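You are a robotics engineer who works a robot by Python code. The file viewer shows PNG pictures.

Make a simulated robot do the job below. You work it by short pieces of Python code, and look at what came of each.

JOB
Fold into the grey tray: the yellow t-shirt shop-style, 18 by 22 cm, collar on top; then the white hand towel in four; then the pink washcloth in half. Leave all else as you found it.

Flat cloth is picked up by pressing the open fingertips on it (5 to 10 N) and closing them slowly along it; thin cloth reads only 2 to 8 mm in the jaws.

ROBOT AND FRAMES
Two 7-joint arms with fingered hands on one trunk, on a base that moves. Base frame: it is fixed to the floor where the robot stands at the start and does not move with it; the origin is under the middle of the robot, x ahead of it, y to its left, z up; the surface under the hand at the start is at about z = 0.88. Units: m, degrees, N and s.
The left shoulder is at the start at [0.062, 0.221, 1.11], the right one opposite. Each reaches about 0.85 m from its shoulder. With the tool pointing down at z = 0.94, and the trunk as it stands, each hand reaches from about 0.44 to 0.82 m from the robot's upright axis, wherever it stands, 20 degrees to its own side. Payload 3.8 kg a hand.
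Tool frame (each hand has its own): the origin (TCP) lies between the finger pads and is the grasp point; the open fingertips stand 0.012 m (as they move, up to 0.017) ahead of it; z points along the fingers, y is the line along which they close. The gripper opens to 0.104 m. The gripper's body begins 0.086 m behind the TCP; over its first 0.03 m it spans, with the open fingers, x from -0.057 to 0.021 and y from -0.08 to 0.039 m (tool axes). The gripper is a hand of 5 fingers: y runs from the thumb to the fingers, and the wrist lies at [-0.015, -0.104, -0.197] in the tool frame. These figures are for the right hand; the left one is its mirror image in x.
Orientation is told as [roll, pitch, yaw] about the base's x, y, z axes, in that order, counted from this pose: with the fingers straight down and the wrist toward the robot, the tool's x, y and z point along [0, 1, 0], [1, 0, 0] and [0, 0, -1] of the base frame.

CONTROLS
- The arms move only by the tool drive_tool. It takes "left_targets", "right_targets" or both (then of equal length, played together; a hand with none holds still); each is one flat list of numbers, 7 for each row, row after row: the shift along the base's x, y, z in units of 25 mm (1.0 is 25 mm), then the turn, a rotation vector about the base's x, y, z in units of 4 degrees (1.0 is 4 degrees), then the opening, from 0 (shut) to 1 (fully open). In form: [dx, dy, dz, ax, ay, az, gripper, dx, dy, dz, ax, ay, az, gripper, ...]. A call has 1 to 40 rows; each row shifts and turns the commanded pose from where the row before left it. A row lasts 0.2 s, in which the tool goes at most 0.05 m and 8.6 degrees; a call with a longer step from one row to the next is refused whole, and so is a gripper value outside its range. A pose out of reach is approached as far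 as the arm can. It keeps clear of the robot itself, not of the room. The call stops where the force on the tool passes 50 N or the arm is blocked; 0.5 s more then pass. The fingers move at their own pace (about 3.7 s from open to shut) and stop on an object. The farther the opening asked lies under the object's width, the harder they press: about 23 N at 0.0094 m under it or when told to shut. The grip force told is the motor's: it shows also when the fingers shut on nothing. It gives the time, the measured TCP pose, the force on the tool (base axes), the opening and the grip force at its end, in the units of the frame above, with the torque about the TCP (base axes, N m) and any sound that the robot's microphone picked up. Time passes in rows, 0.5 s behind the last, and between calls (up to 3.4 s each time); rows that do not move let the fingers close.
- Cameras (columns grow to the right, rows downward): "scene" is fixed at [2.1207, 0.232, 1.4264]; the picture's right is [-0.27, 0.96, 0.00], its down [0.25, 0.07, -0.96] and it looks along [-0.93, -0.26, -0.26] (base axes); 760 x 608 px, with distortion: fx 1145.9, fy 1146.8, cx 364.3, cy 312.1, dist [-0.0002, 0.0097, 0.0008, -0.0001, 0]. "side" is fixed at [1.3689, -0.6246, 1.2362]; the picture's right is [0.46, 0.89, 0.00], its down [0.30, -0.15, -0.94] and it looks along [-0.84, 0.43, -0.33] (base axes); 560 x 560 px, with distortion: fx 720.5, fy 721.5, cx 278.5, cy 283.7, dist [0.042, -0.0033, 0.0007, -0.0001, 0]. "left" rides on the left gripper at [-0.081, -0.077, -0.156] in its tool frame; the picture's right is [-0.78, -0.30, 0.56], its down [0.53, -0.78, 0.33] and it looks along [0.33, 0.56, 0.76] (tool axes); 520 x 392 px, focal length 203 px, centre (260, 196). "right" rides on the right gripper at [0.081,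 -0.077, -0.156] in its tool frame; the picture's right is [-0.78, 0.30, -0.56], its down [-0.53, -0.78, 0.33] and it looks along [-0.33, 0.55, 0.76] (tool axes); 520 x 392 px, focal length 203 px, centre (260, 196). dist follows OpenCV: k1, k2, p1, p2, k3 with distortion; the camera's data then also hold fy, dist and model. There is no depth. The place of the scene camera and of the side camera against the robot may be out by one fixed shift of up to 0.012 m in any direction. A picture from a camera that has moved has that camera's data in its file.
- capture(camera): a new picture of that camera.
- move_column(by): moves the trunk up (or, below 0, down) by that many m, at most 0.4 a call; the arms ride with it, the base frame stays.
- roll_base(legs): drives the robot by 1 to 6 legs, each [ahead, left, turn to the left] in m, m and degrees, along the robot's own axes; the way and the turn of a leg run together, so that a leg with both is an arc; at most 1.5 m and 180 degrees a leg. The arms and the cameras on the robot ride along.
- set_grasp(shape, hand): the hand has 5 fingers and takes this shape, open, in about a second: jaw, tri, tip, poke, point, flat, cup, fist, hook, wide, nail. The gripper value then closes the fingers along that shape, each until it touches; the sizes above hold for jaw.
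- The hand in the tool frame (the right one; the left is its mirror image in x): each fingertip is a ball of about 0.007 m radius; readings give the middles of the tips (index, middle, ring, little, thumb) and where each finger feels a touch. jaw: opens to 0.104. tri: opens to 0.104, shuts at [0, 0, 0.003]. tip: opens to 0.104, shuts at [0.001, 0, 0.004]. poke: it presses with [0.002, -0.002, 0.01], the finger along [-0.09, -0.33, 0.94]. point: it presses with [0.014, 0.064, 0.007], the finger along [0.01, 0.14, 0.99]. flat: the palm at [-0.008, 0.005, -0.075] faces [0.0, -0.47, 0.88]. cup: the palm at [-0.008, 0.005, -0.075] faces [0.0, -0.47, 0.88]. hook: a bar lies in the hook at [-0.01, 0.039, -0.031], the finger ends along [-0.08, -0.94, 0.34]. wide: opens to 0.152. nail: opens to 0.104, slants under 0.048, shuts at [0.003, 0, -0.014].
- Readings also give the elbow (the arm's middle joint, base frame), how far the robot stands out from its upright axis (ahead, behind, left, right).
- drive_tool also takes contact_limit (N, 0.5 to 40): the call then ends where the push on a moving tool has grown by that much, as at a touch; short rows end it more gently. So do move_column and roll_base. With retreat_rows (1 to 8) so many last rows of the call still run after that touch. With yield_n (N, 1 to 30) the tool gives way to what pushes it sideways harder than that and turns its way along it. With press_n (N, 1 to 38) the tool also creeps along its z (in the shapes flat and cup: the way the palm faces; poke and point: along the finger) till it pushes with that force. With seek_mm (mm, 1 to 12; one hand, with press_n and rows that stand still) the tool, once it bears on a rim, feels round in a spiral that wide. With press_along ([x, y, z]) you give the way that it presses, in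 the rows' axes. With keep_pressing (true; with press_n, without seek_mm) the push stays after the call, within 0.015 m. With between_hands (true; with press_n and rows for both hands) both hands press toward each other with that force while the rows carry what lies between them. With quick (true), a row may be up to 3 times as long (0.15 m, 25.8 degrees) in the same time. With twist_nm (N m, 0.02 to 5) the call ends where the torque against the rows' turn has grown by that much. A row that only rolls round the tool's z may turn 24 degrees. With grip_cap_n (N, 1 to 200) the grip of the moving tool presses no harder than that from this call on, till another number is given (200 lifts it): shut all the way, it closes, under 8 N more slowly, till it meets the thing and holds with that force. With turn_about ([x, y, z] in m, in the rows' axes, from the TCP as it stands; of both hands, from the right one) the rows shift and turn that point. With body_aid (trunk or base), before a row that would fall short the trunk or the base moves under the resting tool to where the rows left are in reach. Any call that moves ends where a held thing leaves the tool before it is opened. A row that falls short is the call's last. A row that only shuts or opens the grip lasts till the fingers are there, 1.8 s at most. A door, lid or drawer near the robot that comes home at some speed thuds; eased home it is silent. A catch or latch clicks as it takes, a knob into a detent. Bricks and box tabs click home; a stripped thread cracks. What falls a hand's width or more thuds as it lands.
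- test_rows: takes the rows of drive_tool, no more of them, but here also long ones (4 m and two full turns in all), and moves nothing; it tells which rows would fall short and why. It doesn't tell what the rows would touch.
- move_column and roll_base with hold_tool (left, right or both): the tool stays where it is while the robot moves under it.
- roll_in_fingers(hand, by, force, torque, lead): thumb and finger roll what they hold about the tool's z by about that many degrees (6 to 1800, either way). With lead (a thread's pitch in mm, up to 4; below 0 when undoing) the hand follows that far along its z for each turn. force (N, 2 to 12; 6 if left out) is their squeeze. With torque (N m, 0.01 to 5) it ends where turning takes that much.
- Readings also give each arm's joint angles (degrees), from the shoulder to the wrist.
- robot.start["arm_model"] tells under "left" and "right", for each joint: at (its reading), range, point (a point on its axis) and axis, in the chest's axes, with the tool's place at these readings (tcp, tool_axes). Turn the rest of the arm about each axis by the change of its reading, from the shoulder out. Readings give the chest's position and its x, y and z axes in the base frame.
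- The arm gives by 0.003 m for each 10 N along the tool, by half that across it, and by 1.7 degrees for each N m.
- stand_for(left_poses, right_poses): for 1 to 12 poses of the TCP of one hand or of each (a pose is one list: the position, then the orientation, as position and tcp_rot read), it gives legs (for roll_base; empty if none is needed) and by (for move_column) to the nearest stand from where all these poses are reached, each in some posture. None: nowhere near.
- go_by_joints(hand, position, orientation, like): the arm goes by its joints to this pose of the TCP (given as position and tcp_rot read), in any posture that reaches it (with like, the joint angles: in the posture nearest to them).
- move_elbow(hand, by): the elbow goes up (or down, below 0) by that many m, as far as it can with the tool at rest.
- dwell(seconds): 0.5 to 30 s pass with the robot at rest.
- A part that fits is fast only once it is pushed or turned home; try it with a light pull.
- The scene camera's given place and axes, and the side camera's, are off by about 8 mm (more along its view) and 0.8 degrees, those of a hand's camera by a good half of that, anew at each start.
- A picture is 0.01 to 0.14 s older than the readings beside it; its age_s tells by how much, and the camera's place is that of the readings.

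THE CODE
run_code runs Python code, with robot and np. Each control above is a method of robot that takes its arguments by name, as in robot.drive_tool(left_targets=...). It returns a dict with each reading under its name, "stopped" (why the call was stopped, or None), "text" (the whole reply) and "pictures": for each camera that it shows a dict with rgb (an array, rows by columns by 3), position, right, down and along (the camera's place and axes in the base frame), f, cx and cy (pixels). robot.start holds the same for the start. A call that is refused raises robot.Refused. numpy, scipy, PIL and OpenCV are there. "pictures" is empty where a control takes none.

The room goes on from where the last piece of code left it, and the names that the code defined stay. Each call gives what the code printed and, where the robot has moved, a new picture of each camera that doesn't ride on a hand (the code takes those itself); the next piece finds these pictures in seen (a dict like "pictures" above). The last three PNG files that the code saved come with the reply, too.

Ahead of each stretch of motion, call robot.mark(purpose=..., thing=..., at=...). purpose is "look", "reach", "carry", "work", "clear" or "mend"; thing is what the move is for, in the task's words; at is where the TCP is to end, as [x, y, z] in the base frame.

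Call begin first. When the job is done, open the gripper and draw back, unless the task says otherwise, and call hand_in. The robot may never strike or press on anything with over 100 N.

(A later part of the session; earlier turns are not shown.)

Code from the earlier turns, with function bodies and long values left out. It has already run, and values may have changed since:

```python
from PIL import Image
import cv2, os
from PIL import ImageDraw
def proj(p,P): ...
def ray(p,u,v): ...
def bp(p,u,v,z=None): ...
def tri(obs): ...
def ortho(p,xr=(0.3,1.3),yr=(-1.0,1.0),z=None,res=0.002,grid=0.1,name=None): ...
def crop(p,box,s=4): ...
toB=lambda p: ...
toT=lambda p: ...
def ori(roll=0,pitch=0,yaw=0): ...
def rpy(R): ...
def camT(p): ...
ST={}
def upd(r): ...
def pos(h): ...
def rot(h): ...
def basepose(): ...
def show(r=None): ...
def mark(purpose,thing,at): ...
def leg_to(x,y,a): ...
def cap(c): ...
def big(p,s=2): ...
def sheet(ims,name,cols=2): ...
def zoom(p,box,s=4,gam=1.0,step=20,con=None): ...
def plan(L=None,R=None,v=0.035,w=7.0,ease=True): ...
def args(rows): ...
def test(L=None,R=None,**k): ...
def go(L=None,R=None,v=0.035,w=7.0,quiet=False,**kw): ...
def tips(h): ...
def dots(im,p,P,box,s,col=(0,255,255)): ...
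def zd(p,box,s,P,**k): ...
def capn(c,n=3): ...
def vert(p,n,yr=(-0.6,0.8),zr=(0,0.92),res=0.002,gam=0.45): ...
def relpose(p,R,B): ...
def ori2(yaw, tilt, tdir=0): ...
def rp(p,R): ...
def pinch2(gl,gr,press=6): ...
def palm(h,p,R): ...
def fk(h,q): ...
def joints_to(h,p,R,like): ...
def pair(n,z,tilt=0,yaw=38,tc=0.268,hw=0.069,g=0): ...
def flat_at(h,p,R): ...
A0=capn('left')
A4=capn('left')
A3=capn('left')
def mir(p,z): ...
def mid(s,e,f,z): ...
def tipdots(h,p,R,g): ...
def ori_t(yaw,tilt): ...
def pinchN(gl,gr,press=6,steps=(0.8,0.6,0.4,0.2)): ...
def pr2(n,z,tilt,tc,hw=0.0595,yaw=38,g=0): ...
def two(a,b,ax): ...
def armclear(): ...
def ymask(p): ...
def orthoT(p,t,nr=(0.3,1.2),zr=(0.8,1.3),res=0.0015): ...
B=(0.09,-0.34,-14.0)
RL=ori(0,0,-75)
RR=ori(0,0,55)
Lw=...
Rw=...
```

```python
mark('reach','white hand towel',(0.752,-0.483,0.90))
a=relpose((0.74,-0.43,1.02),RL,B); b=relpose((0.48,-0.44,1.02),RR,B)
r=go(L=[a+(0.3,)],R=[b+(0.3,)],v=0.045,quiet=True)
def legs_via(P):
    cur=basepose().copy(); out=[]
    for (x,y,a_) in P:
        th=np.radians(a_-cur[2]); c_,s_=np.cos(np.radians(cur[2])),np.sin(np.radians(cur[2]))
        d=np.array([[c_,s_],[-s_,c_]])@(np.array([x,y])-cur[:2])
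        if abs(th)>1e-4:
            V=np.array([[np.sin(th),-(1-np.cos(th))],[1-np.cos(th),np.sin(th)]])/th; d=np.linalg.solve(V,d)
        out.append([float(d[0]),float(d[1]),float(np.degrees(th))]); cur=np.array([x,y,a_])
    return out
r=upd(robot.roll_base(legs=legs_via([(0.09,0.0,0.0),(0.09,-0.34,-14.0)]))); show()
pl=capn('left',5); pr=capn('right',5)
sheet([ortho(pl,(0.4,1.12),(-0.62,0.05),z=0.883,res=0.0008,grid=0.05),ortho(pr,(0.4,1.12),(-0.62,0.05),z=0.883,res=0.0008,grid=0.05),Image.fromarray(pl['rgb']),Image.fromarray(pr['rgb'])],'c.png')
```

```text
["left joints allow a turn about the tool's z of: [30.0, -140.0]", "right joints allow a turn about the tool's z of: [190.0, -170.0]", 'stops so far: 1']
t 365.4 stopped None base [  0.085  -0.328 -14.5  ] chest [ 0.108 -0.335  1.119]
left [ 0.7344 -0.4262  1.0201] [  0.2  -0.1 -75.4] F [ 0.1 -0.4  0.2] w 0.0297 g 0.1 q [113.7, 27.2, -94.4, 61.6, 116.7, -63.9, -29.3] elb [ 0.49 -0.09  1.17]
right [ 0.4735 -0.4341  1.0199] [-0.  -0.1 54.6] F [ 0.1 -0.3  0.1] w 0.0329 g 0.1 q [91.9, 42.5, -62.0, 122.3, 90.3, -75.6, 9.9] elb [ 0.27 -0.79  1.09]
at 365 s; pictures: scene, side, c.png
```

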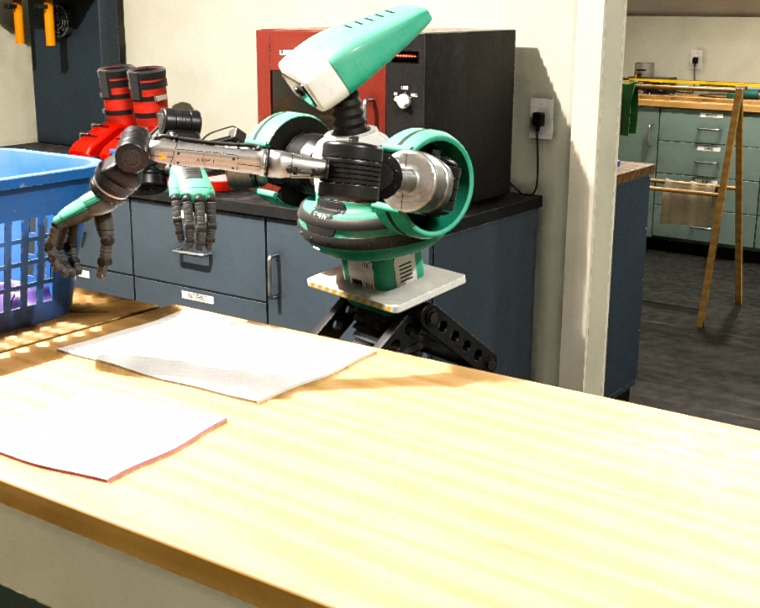

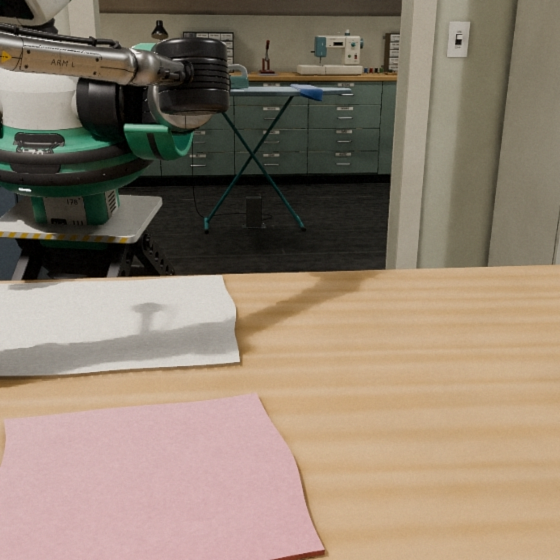

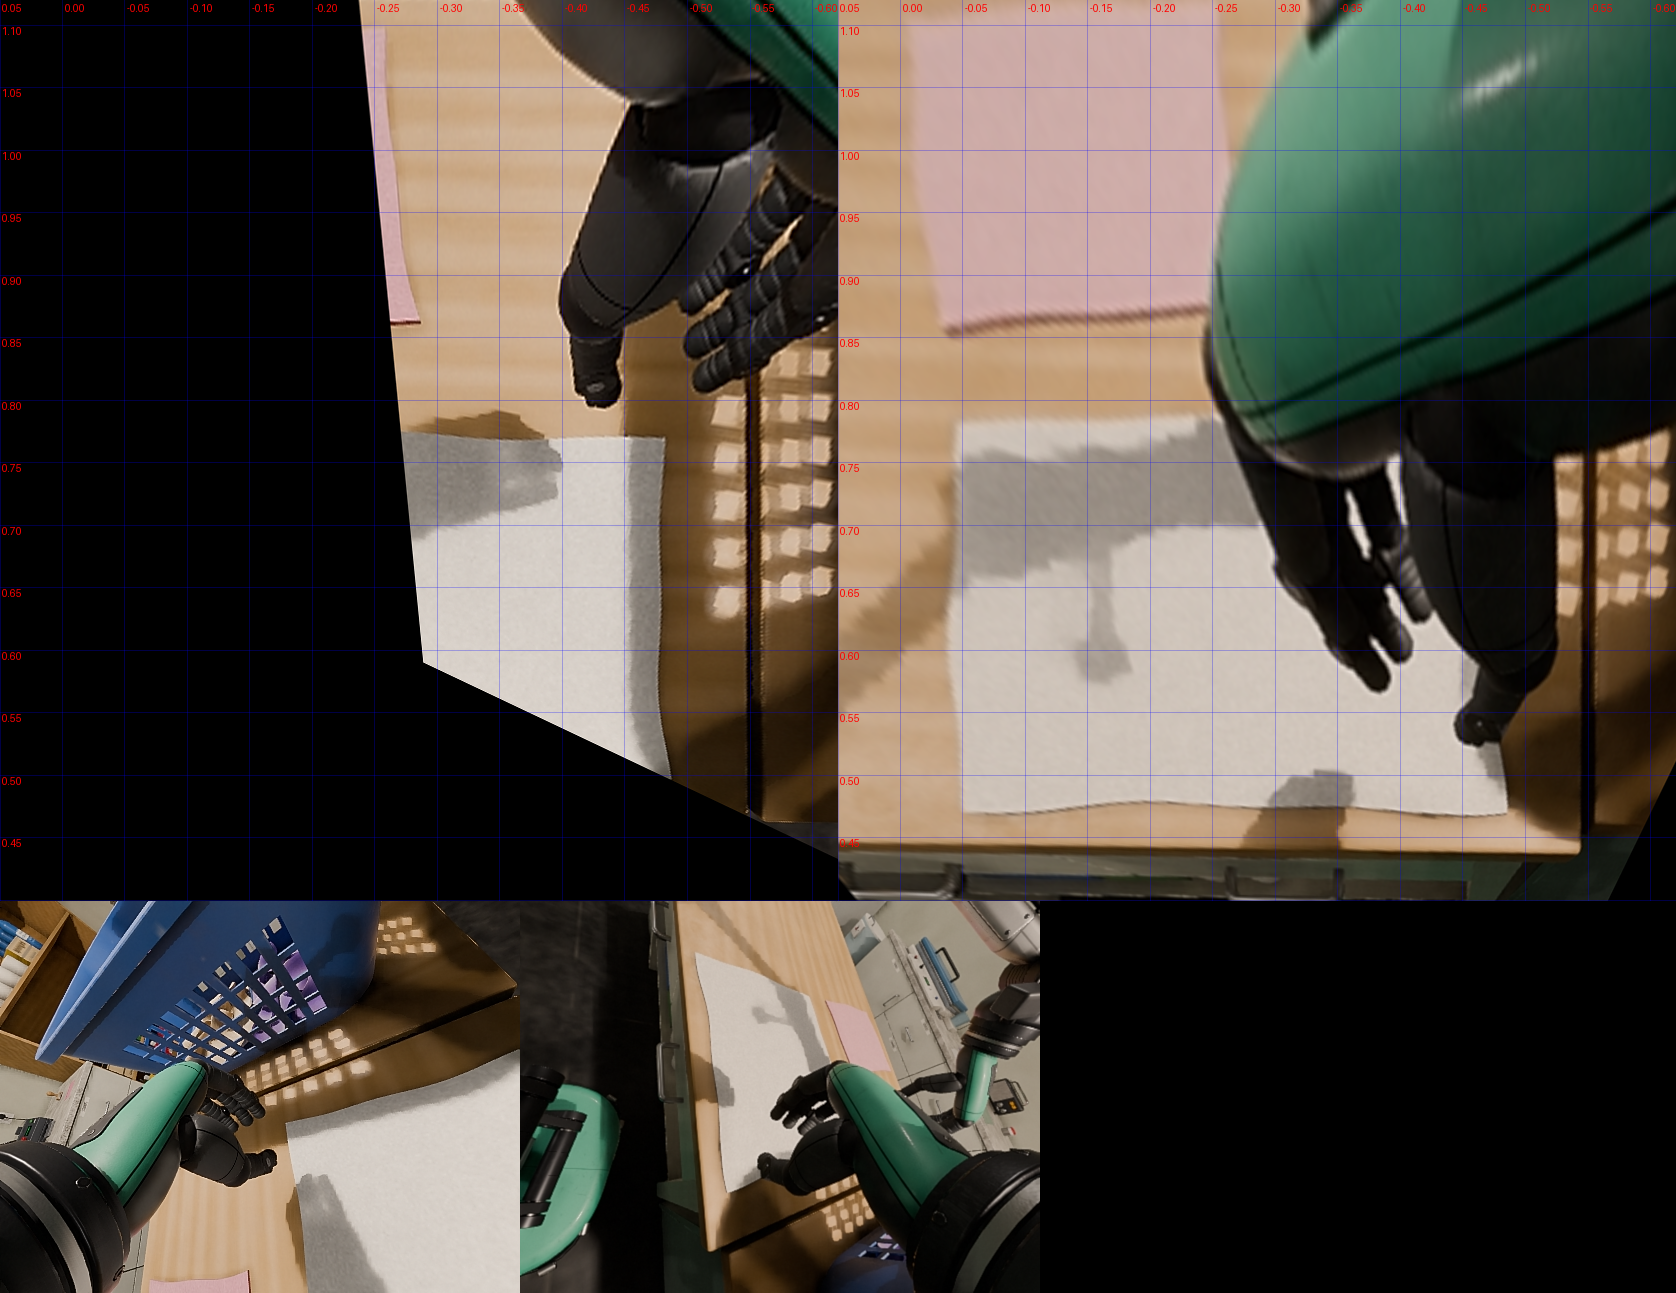

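```python
RL=ori(0,0,-78); RR=ori(0,0,64)
gl=np.array([0.747,-0.462,0.899]); gr=np.array([0.487,-0.467,0.899])
t_=test(L=[(gl+[0,0,0.03],RL,0.27),(gl,RL,0.27)],R=[(gr+[0,0,0.03],RR,0.27),(gr,RR,0.27)])
mark('reach','white hand towel',gl)
if 'every row' in t_['text']:
    r=go(L=[(gl+[0,0,0.03],RL,0.27),(gl,RL,0.27,2)],R=[(gr+[0,0,0.03],RR,0.27),(gr,RR,0.27,2)],quiet=True)
    q0=(capn('left'),capn('right'))
    r=pinch2(0.27,0.27)
    mark('work','white hand towel',(0.747,-0.065,0.91))
    r=go(L=[(gl+[0,0.012,0.05],RL,0),(gl+[0,0.07,0.125],RL,0)],R=[(gr+[0,0.012,0.05],RR,0),(gr+[0,0.07,0.125],RR,0)],v=0.03)
    pl=capn('left'); pr=capn('right')
    sheet([zoom(q0[0],(180,130,380,330),3,gam=0.7),zoom(q0[1],(140,130,340,330),3,gam=0.7),zoom(pl,(180,130,380,330),3,gam=0.7),zoom(pr,(140,130,340,330),3,gam=0.7)],'c.png')
```

```text
4 rows: every row is in reach
left fingertips at the last pose, as now bent (base frame): [[0.527, -0.717, 0.895], [0.544, -0.72, 0.895], [0.561, -0.722, 0.899], [0.575, -0.727, 0.911], [0.54, -0.671, 0.896]]
right fingertips at the last pose, as now bent (base frame): [[0.304, -0.587, 0.895], [0.316, -0.599, 0.895], [0.328, -0.612, 0.899], [0.339, -0.621, 0.911], [0.274, -0.624, 0.896]]
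["left joints allow a turn about the tool's z of: [20.0, -130.0]", "right joints allow a turn about the tool's z of: [160.0, -170.0]", 'stops so far: 1']
t 368.9 stopped stopped in row 5 (right hand): the held thing left the tool; the commanded pose is now the measured one base [  0.085  -0.327 -14.4  ] chest [ 0.108 -0.334  1.118]
left [ 0.7467 -0.4602  0.8982] [ -0.1  -0.2 -77.9] F [ 0.  -0.4  1.3] w 0.008 g 22.6 q [101.3, 19.6, -95.3, 52.3, 115.7, -55.5, -38.1] elb [ 0.5  -0.13  1.11]
right [ 0.487  -0.4657  0.8953] [ 0.   0.1 64.1] F [0.8 0.4 2.4] w 0.0091 g 23.0 q [76.4, 48.5, -67.1, 119.4, 86.3, -65.2, -13.2] elb [ 0.23 -0.8   1.03]
['left_mean force: [-0.36, 0.63, 4.83]', 'right_mean force: [1.26, 0.1, 3.68]', "left joints allow a turn about the tool's z of: [20.0, -130.0]", "right joints allow a turn about the tool's z of: [160.0, -170.0]", 'stops so far: 1', 'stopped in row 5 (right hand): the held thing left the tool; the commanded pose is now the measured one']
t 370.9 stopped None base [  0.085  -0.327 -14.4  ] chest [ 0.109 -0.334  1.118]
left [ 0.7474 -0.3928  1.0235] [  0.   -0.2 -78. ] F [ 0.2 -0.7  0.4] w 0.0 g 3.2 q [112.4, 29.3, -91.7, 58.4, 118.0, -68.2, -36.4] elb [ 0.49 -0.08  1.17]
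right [ 0.4874 -0.3975  1.023 ] [ 0.1  0.  64.2] F [-0.2  0.2  0.2] w 0.0 g 2.6 q [91.3, 33.3, -61.6, 114.6, 92.1, -77.4, 1.1] elb [ 0.3  -0.76  1.08]
["left joints allow a turn about the tool's z of: [20.0, -140.0]", "right joints allow a turn about the tool's z of: [200.0, -160.0]", 'stops so far: 1']
at 372 s; pictures: scene, side, c.png
```

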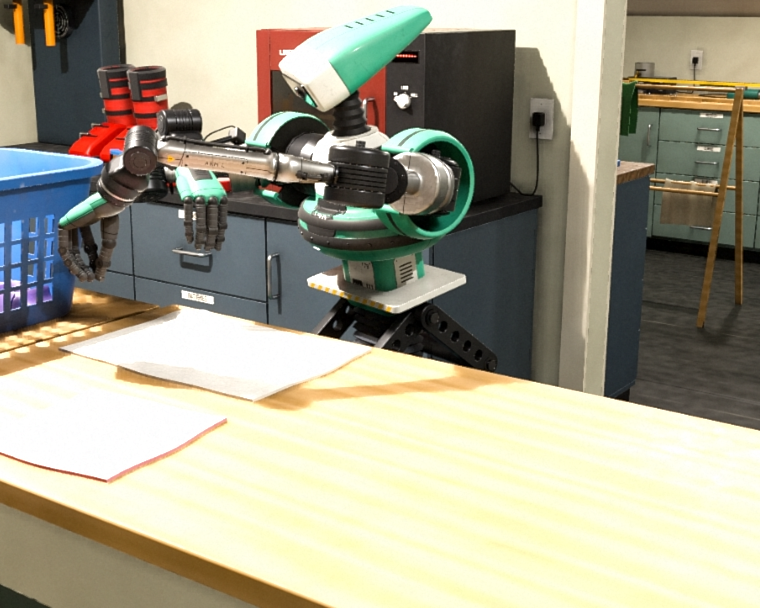

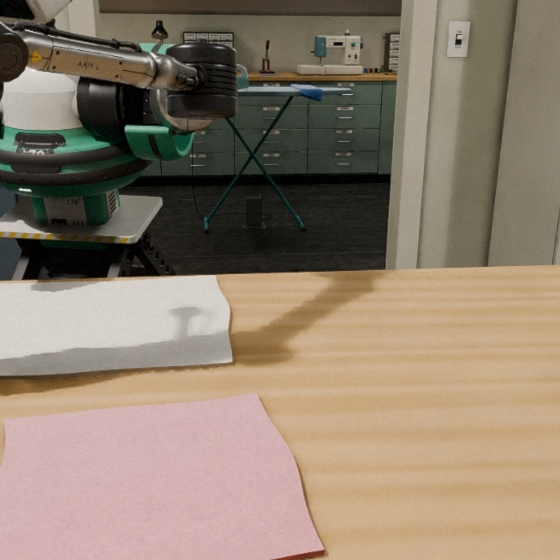

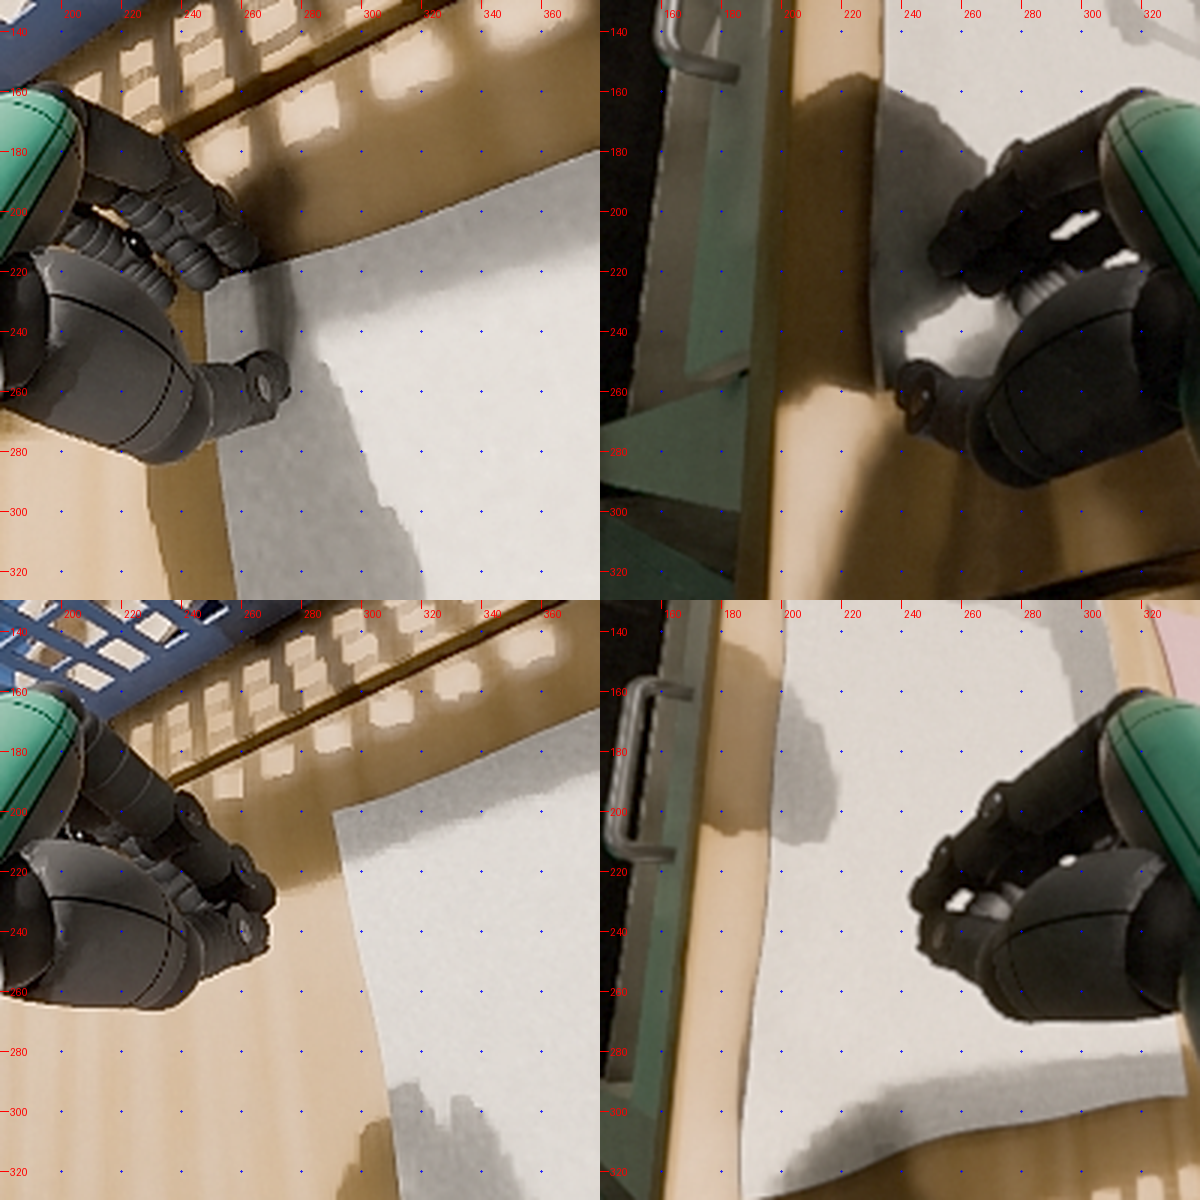

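```python
pl=capn('left',5); pr=capn('right',5)
sheet([ortho(pl,(0.42,0.85),(-0.56,-0.25),z=0.884,res=0.0006,grid=0.05),ortho(pr,(0.42,0.85),(-0.56,0.0),z=0.884,res=0.0006,grid=0.05)],'c.png')
```

```text
at 374 s; pictures: c.png
```

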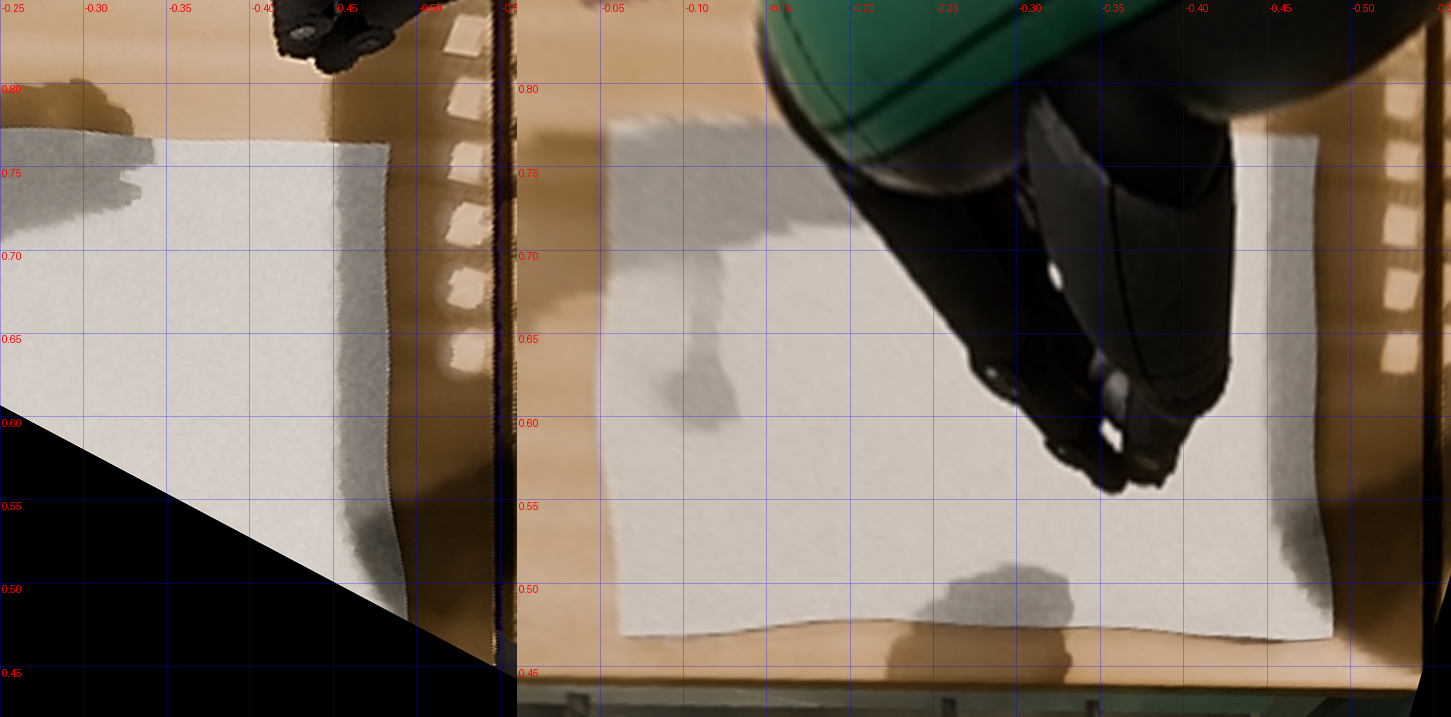

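```python
def pinch3(gl,gr,press=7):
    def rows(g): return [(None,None,g,4),(None,None,0.0,1),(None,None,0.0,3)]
    return go(L=rows(gl) if gl else None,R=rows(gr) if gr else None,press_n=press)
RL=ori(0,0,-82); RR=ori(0,0,68)
gl=np.array([0.738,-0.451,0.899]); gr=np.array([0.493,-0.457,0.899])
mark('mend','white hand towel',gl)
r=go(L=[(gl+[0,0.01,0.035],RL,0.35,4),(gl,RL,0.35,2)],R=[(gr+[0,0.01,0.035],RR,0.35,4),(gr,RR,0.35,2)],quiet=True)
q0=(capn('left'),capn('right'))
r=pinch3(0.35,0.35)
pl=capn('left'); pr=capn('right')
sheet([zoom(q0[0],(180,130,380,330),3,gam=0.7),zoom(q0[1],(140,130,340,330),3,gam=0.7),zoom(pl,(180,130,380,330),3,gam=0.7),zoom(pr,(140,130,340,330),3,gam=0.7)],'c.png')
```

```text
["left joints allow a turn about the tool's z of: [20.0, -140.0]", "right joints allow a turn about the tool's z of: [170.0, -170.0]", 'stops so far: 1']
t 380.1 stopped None base [  0.085  -0.327 -14.4  ] chest [ 0.107 -0.333  1.119]
left [ 0.7372 -0.4515  0.9003] [  0.1  -0.1 -81.8] F [ 0.3 -1.4  7.5] w 0.0046 g 22.8 q [100.6, 21.7, -93.5, 54.9, 115.7, -57.5, -41.4] elb [ 0.5  -0.12  1.11]
right [ 0.494  -0.4563  0.8962] [-0.2 -0.4 67.6] F [ 2.7 -0.2  6.6] w 0.0 g 22.8 q [75.8, 45.5, -66.4, 116.4, 87.4, -66.3, -17.3] elb [ 0.24 -0.79  1.03]
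['left_mean force: [-0.71, -0.32, 6.62]', 'right_mean force: [1.1, -0.02, 6.15]', "left joints allow a turn about the tool's z of: [20.0, -140.0]", "right joints allow a turn about the tool's z of: [170.0, -170.0]", 'stops so far: 1']
at 380 s; pictures: scene, side, c.png
```

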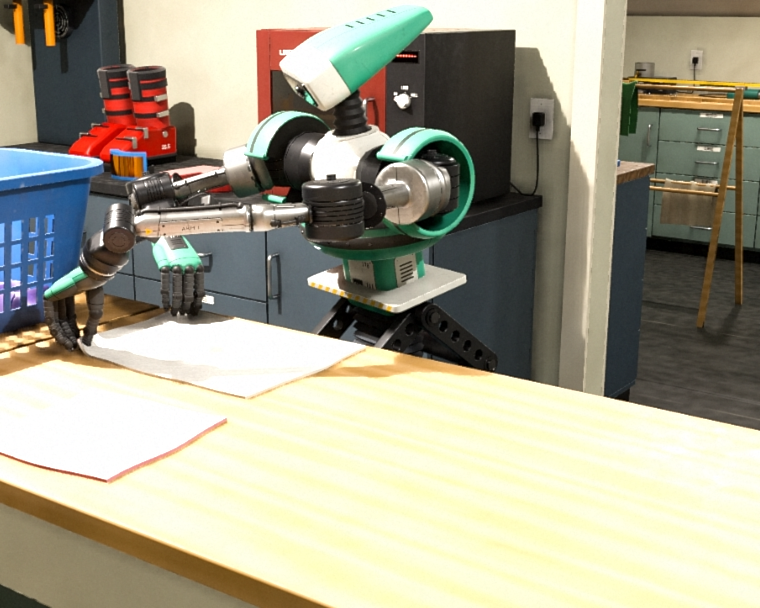

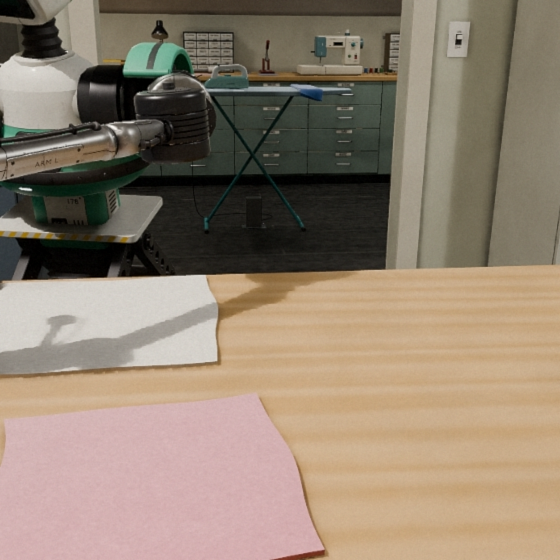

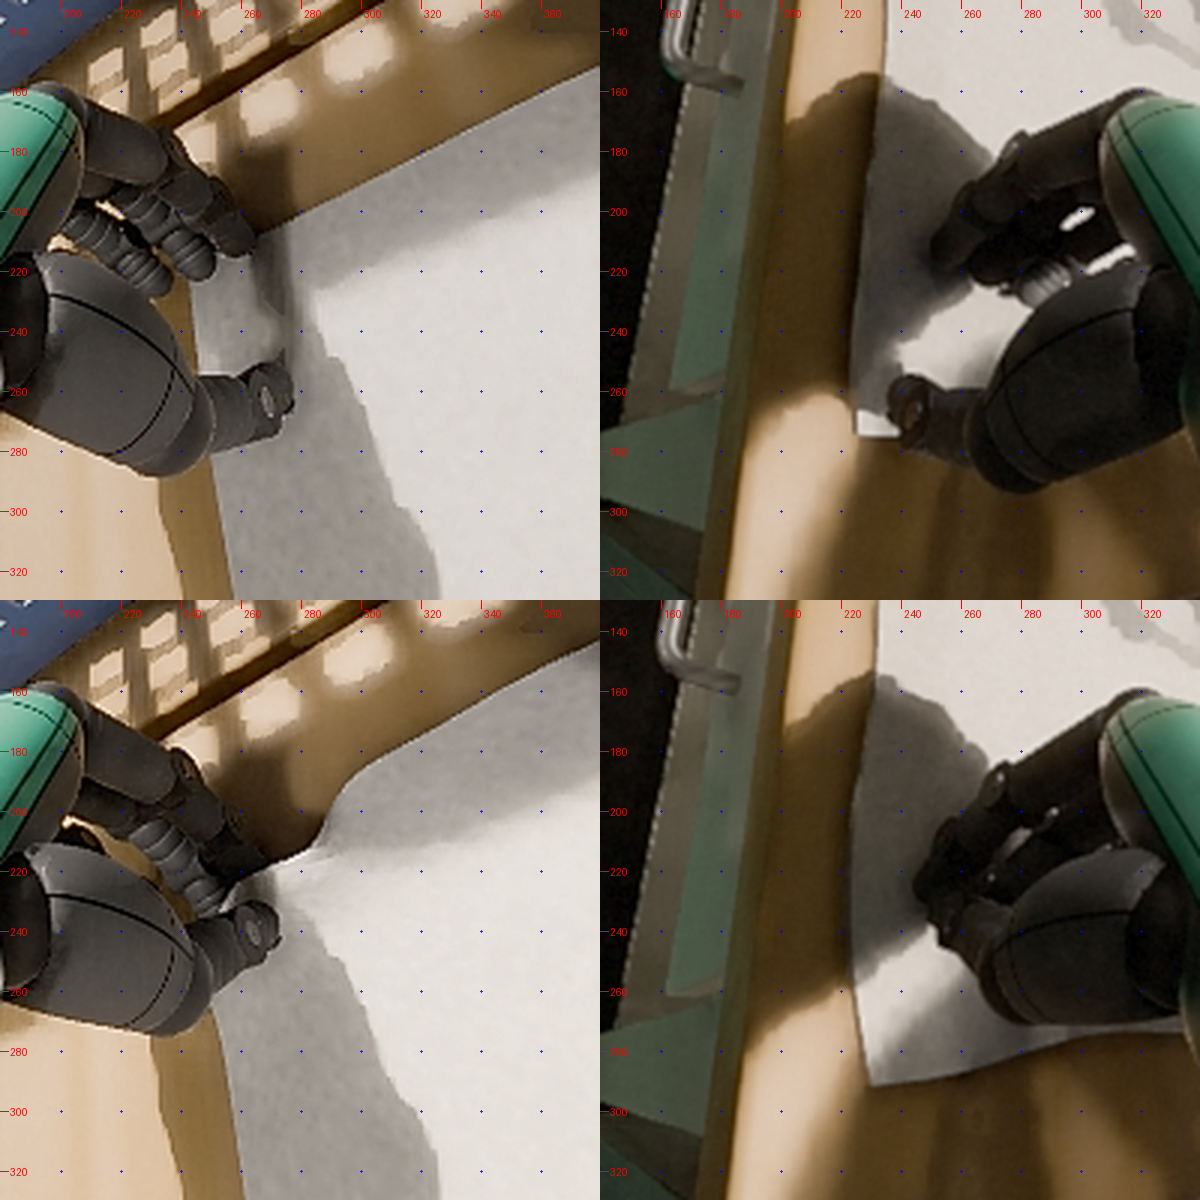

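```python
cR=bp(pr,230,291,0.884); print(cR, bp(pr,290,277,0.884))
RR=ori_t(68,3.5)
gr=np.array([cR[0]+0.022,cR[1]+0.026,0.899])
print(gr, tipdots('right',gr,RR,0.33).round(3))
t_=test(R=[(pos('right')+[0,0,0.02],None,0.1),(gr+[0,0,0.02],RR,0.33),(gr,RR,0.33)])
Rw=ori_t(68,3.5); print('wrist',(gr+Rw@np.array([-0.015,-0.104,-0.197])).round(3))
```

```text
[ 0.4737 -0.5026  0.884 ] [ 0.5423 -0.4921  0.884 ]
[ 0.4957 -0.4766  0.899 ] [[ 0.499 -0.451  0.888]
 [ 0.515 -0.458  0.888]
 [ 0.531 -0.464  0.888]
 [ 0.487 -0.499  0.888]]
3 rows: every row is in reach
right fingertips at the last pose, as now bent (base frame): [[0.296, -0.609, 0.891], [0.302, -0.629, 0.893], [0.317, -0.638, 0.895], [0.329, -0.647, 0.907], [0.297, -0.617, 0.896]]
wrist [ 0.466 -0.59   1.089]
at 380 s; pictures: scene, side
```

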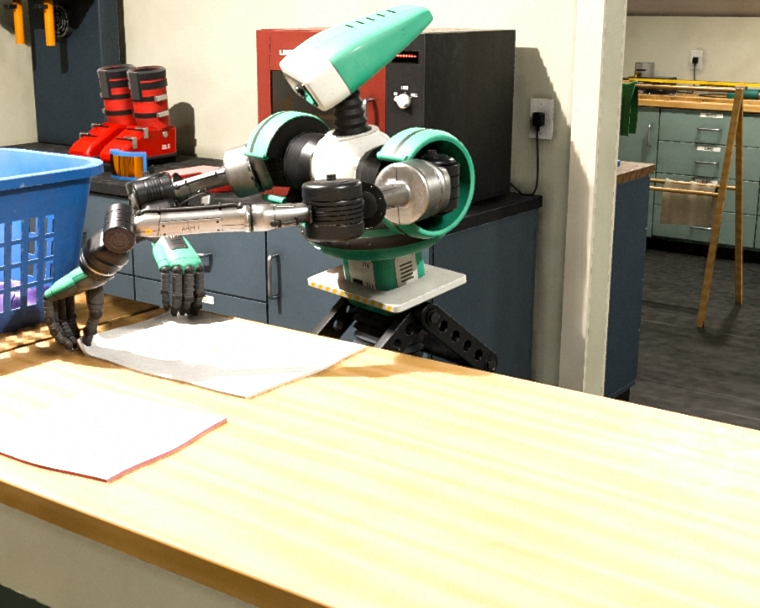

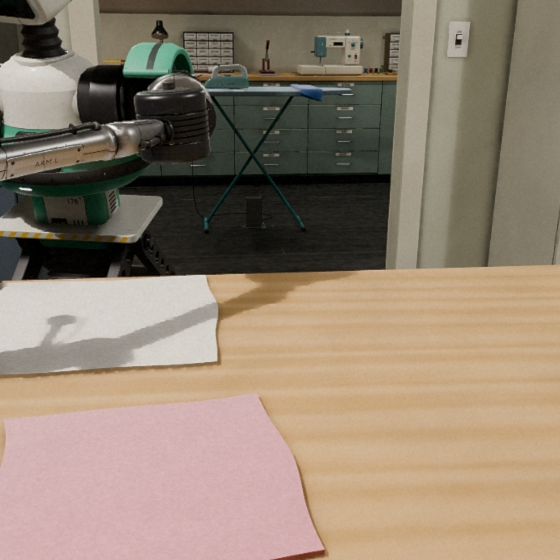

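```python
RR=ori_t(53,3.5); gr=np.array([0.495,-0.479,0.899])
mark('mend','white hand towel',gr)
r=go(R=[(pos('right')+[0,0,0.018],None,0.0,1),(gr+[0,0,0.018],RR,0.33,4),(None,None,0.33,1),(gr,RR,0.33,2)],quiet=True)
q0=capn('right')
r=pinch3(0,0.33)
pr=capn('right')
sheet([zoom(q0,(140,130,340,330),3.5,gam=0.6),zoom(pr,(140,130,340,330),3.5,gam=0.6)],'c.png')
```

```text
["right joints allow a turn about the tool's z of: [150.0, -180.0]", 'stops so far: 1']
t 385.8 stopped None base [  0.085  -0.327 -14.4  ] chest [ 0.107 -0.333  1.119]
left [ 0.7365 -0.4509  0.9005] [  0.1  -0.1 -81.8] F [-0.2 -0.4  7.2] w 0.0003 g 23.2 q [100.6, 21.7, -93.5, 54.9, 115.6, -57.5, -41.4] elb [ 0.49 -0.12  1.11]
right [ 0.4935 -0.4782  0.8955] [-0.3 -3.6 53.4] F [-0.7 -0.2  6.9] w 0.0 g 23.0 q [72.2, 53.0, -64.5, 123.3, 79.1, -60.3, -3.1] elb [ 0.21 -0.81  1.03]
['left_mean force: [-0.95, -0.11, 7.53]', 'right_mean force: [-0.57, -0.35, 6.41]', "right joints allow a turn about the tool's z of: [150.0, -180.0]", 'stops so far: 1']
at 386 s; pictures: scene, side, c.png
```

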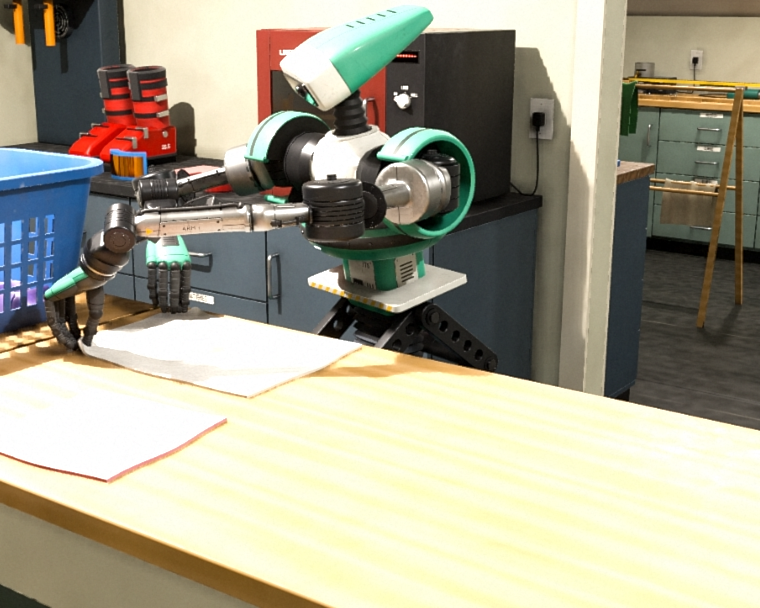

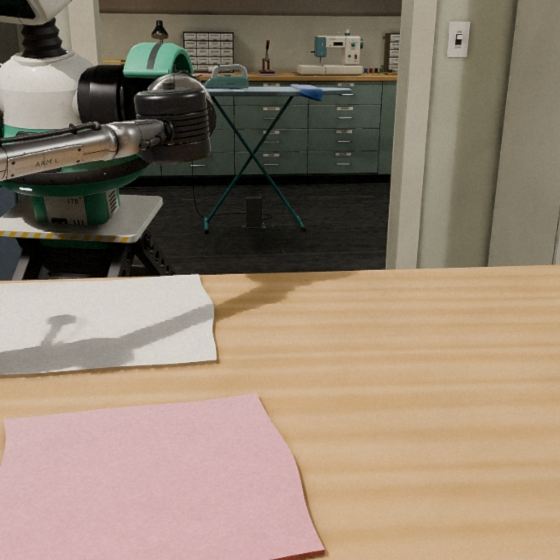

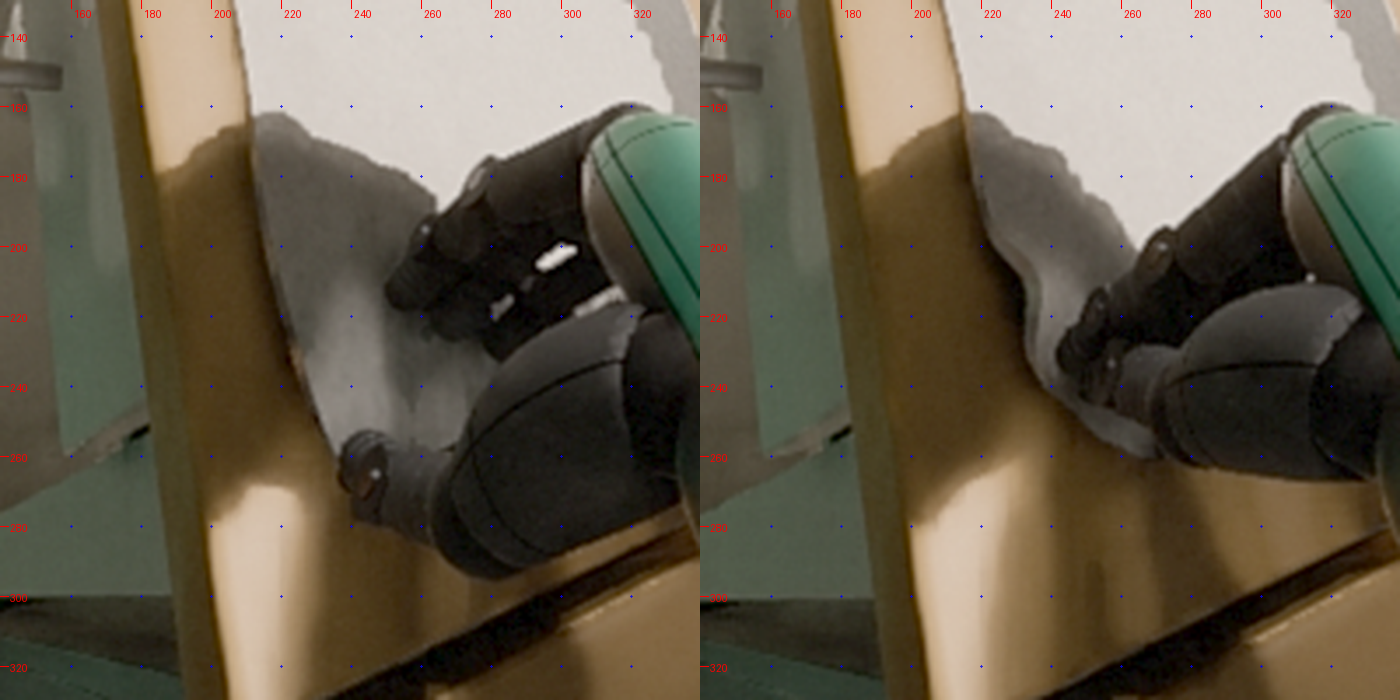

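```python
show()
```

```text
t 385.8 stopped None base [  0.085  -0.327 -14.4  ] chest [ 0.107 -0.333  1.119]
left [ 0.7365 -0.4509  0.9005] [  0.1  -0.1 -81.8] F [-0.2 -0.4  7.2] w 0.0003 g 23.2 q [100.6, 21.7, -93.5, 54.9, 115.6, -57.5, -41.4] elb [ 0.49 -0.12  1.11]
right [ 0.4935 -0.4782  0.8955] [-0.3 -3.6 53.4] F [-0.7 -0.2  6.9] w 0.0 g 23.0 q [72.2, 53.0, -64.5, 123.3, 79.1, -60.3, -3.1] elb [ 0.21 -0.81  1.03]
at 386 s; pictures: none, as the robot has not moved
```

```python
mark('work','white hand towel',(0.7365,-0.25,1.04))
r=go(L=[((0.7365,-0.447,0.925),RL,0,3),((0.7365,-0.438,0.955),RL,0,2)],R=[((0.4935,-0.474,0.92),RR,0,3),((0.4935,-0.465,0.95),RR,0,2)])
pl=capn('left');pr=capn('right');ps=capn('side');pc=capn('scene')
sheet([Image.fromarray(pl['rgb']).resize((780,588)),Image.fromarray(pr['rgb']).resize((780,588)),Image.fromarray(ps['rgb']),Image.fromarray(pc['rgb'])],'c.png')
```

```text
t 387.5 stopped None base [  0.085  -0.327 -14.4  ] chest [ 0.108 -0.333  1.119]
left [ 0.7382 -0.4375  0.95  ] [  0.    0.2 -82.3] F [-0.3  0.1  0.2] w 0.0007 g 22.7 q [104.5, 23.6, -90.9, 56.1, 115.4, -63.2, -40.2] elb [ 0.49 -0.11  1.13]
right [ 0.4941 -0.4657  0.9472] [ 0.4 -3.3 52.9] F [-0.4 -0.1 -0.1] w 0.0 g 2.8 q [77.7, 49.6, -61.1, 123.3, 82.9, -66.9, 1.7] elb [ 0.23 -0.81  1.04]
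["left joints allow a turn about the tool's z of: [20.0, -140.0]", "right joints allow a turn about the tool's z of: [190.0, -180.0]", 'stops so far: 1']
at 389 s; pictures: scene, side, c.png
```

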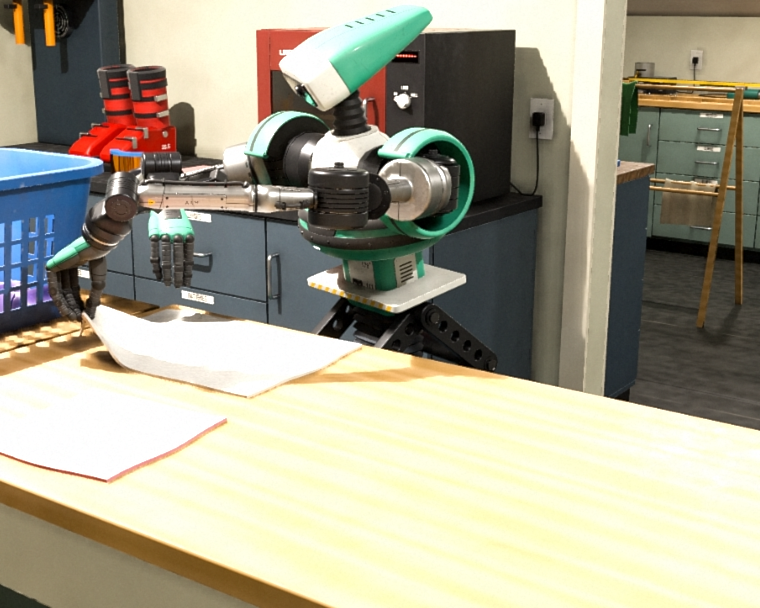

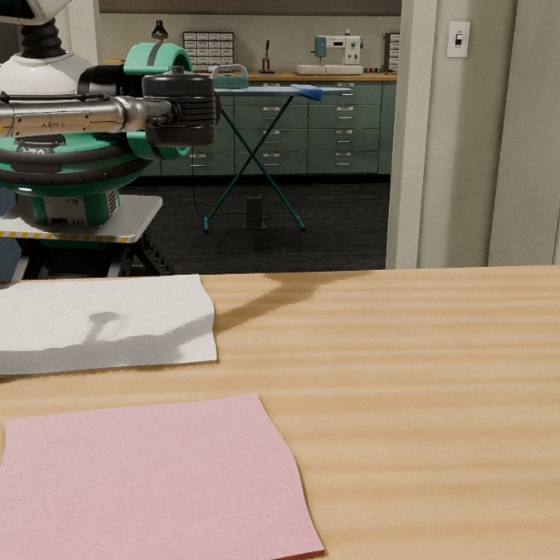

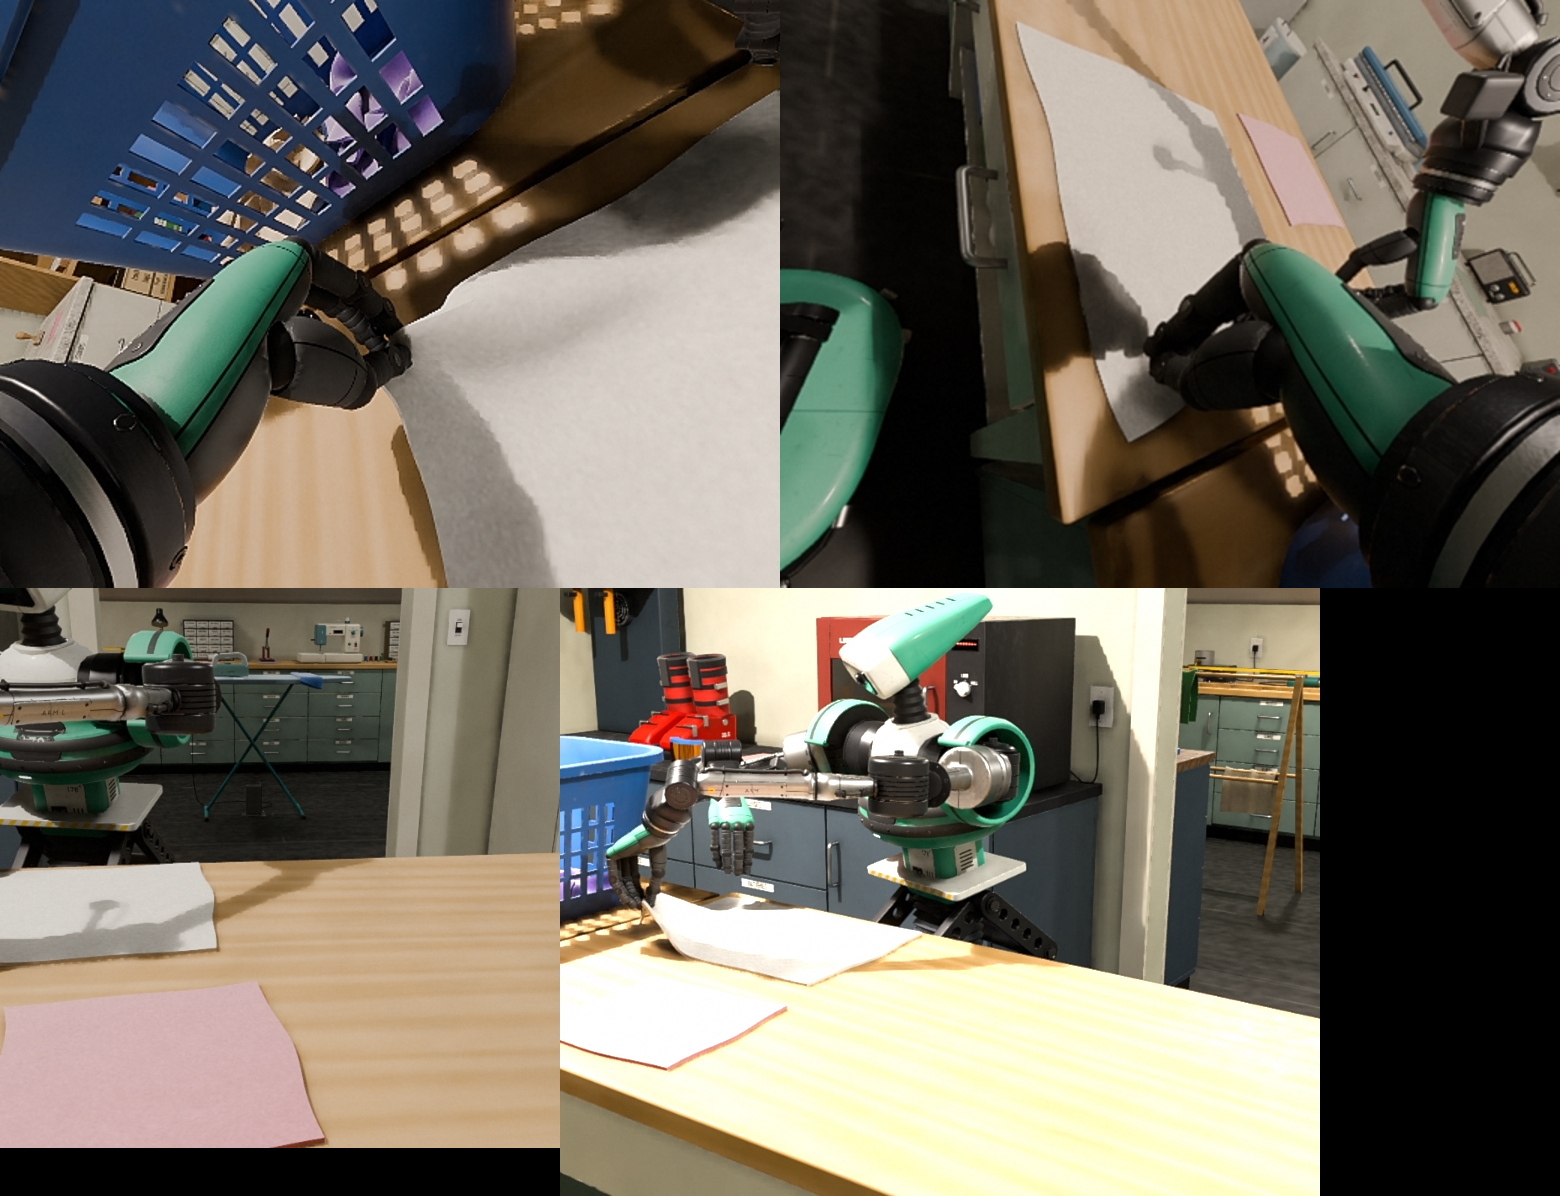

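```python
print(ST['right_fingertips']); print(ST['left_fingertips'])
a=ortho(pr,(0.42,0.82),(-0.58,-0.03),z=0.884,res=0.0006,grid=0.05)
b=ortho(pl,(0.42,0.82),(-0.58,-0.03),z=0.884,res=0.0006,grid=0.05)
sheet([a,b],'c.png')
```

```text
[[0.0058, 0.0032, 0.004], [-0.0103, 0.0024, 0.0039], [-0.0276, 0.0034, 0.0002], [-0.0431, 0.0056, -0.0114], [-0.0008, -0.004, 0.0031]]
[[-0.0064, 0.0101, 0.0049], [0.0081, 0.003, 0.0056], [0.0281, -0.0001, 0.0008], [0.0422, 0.0018, -0.0121], [-0.0042, -0.0071, 0.0019]]
at 389 s; pictures: c.png
```

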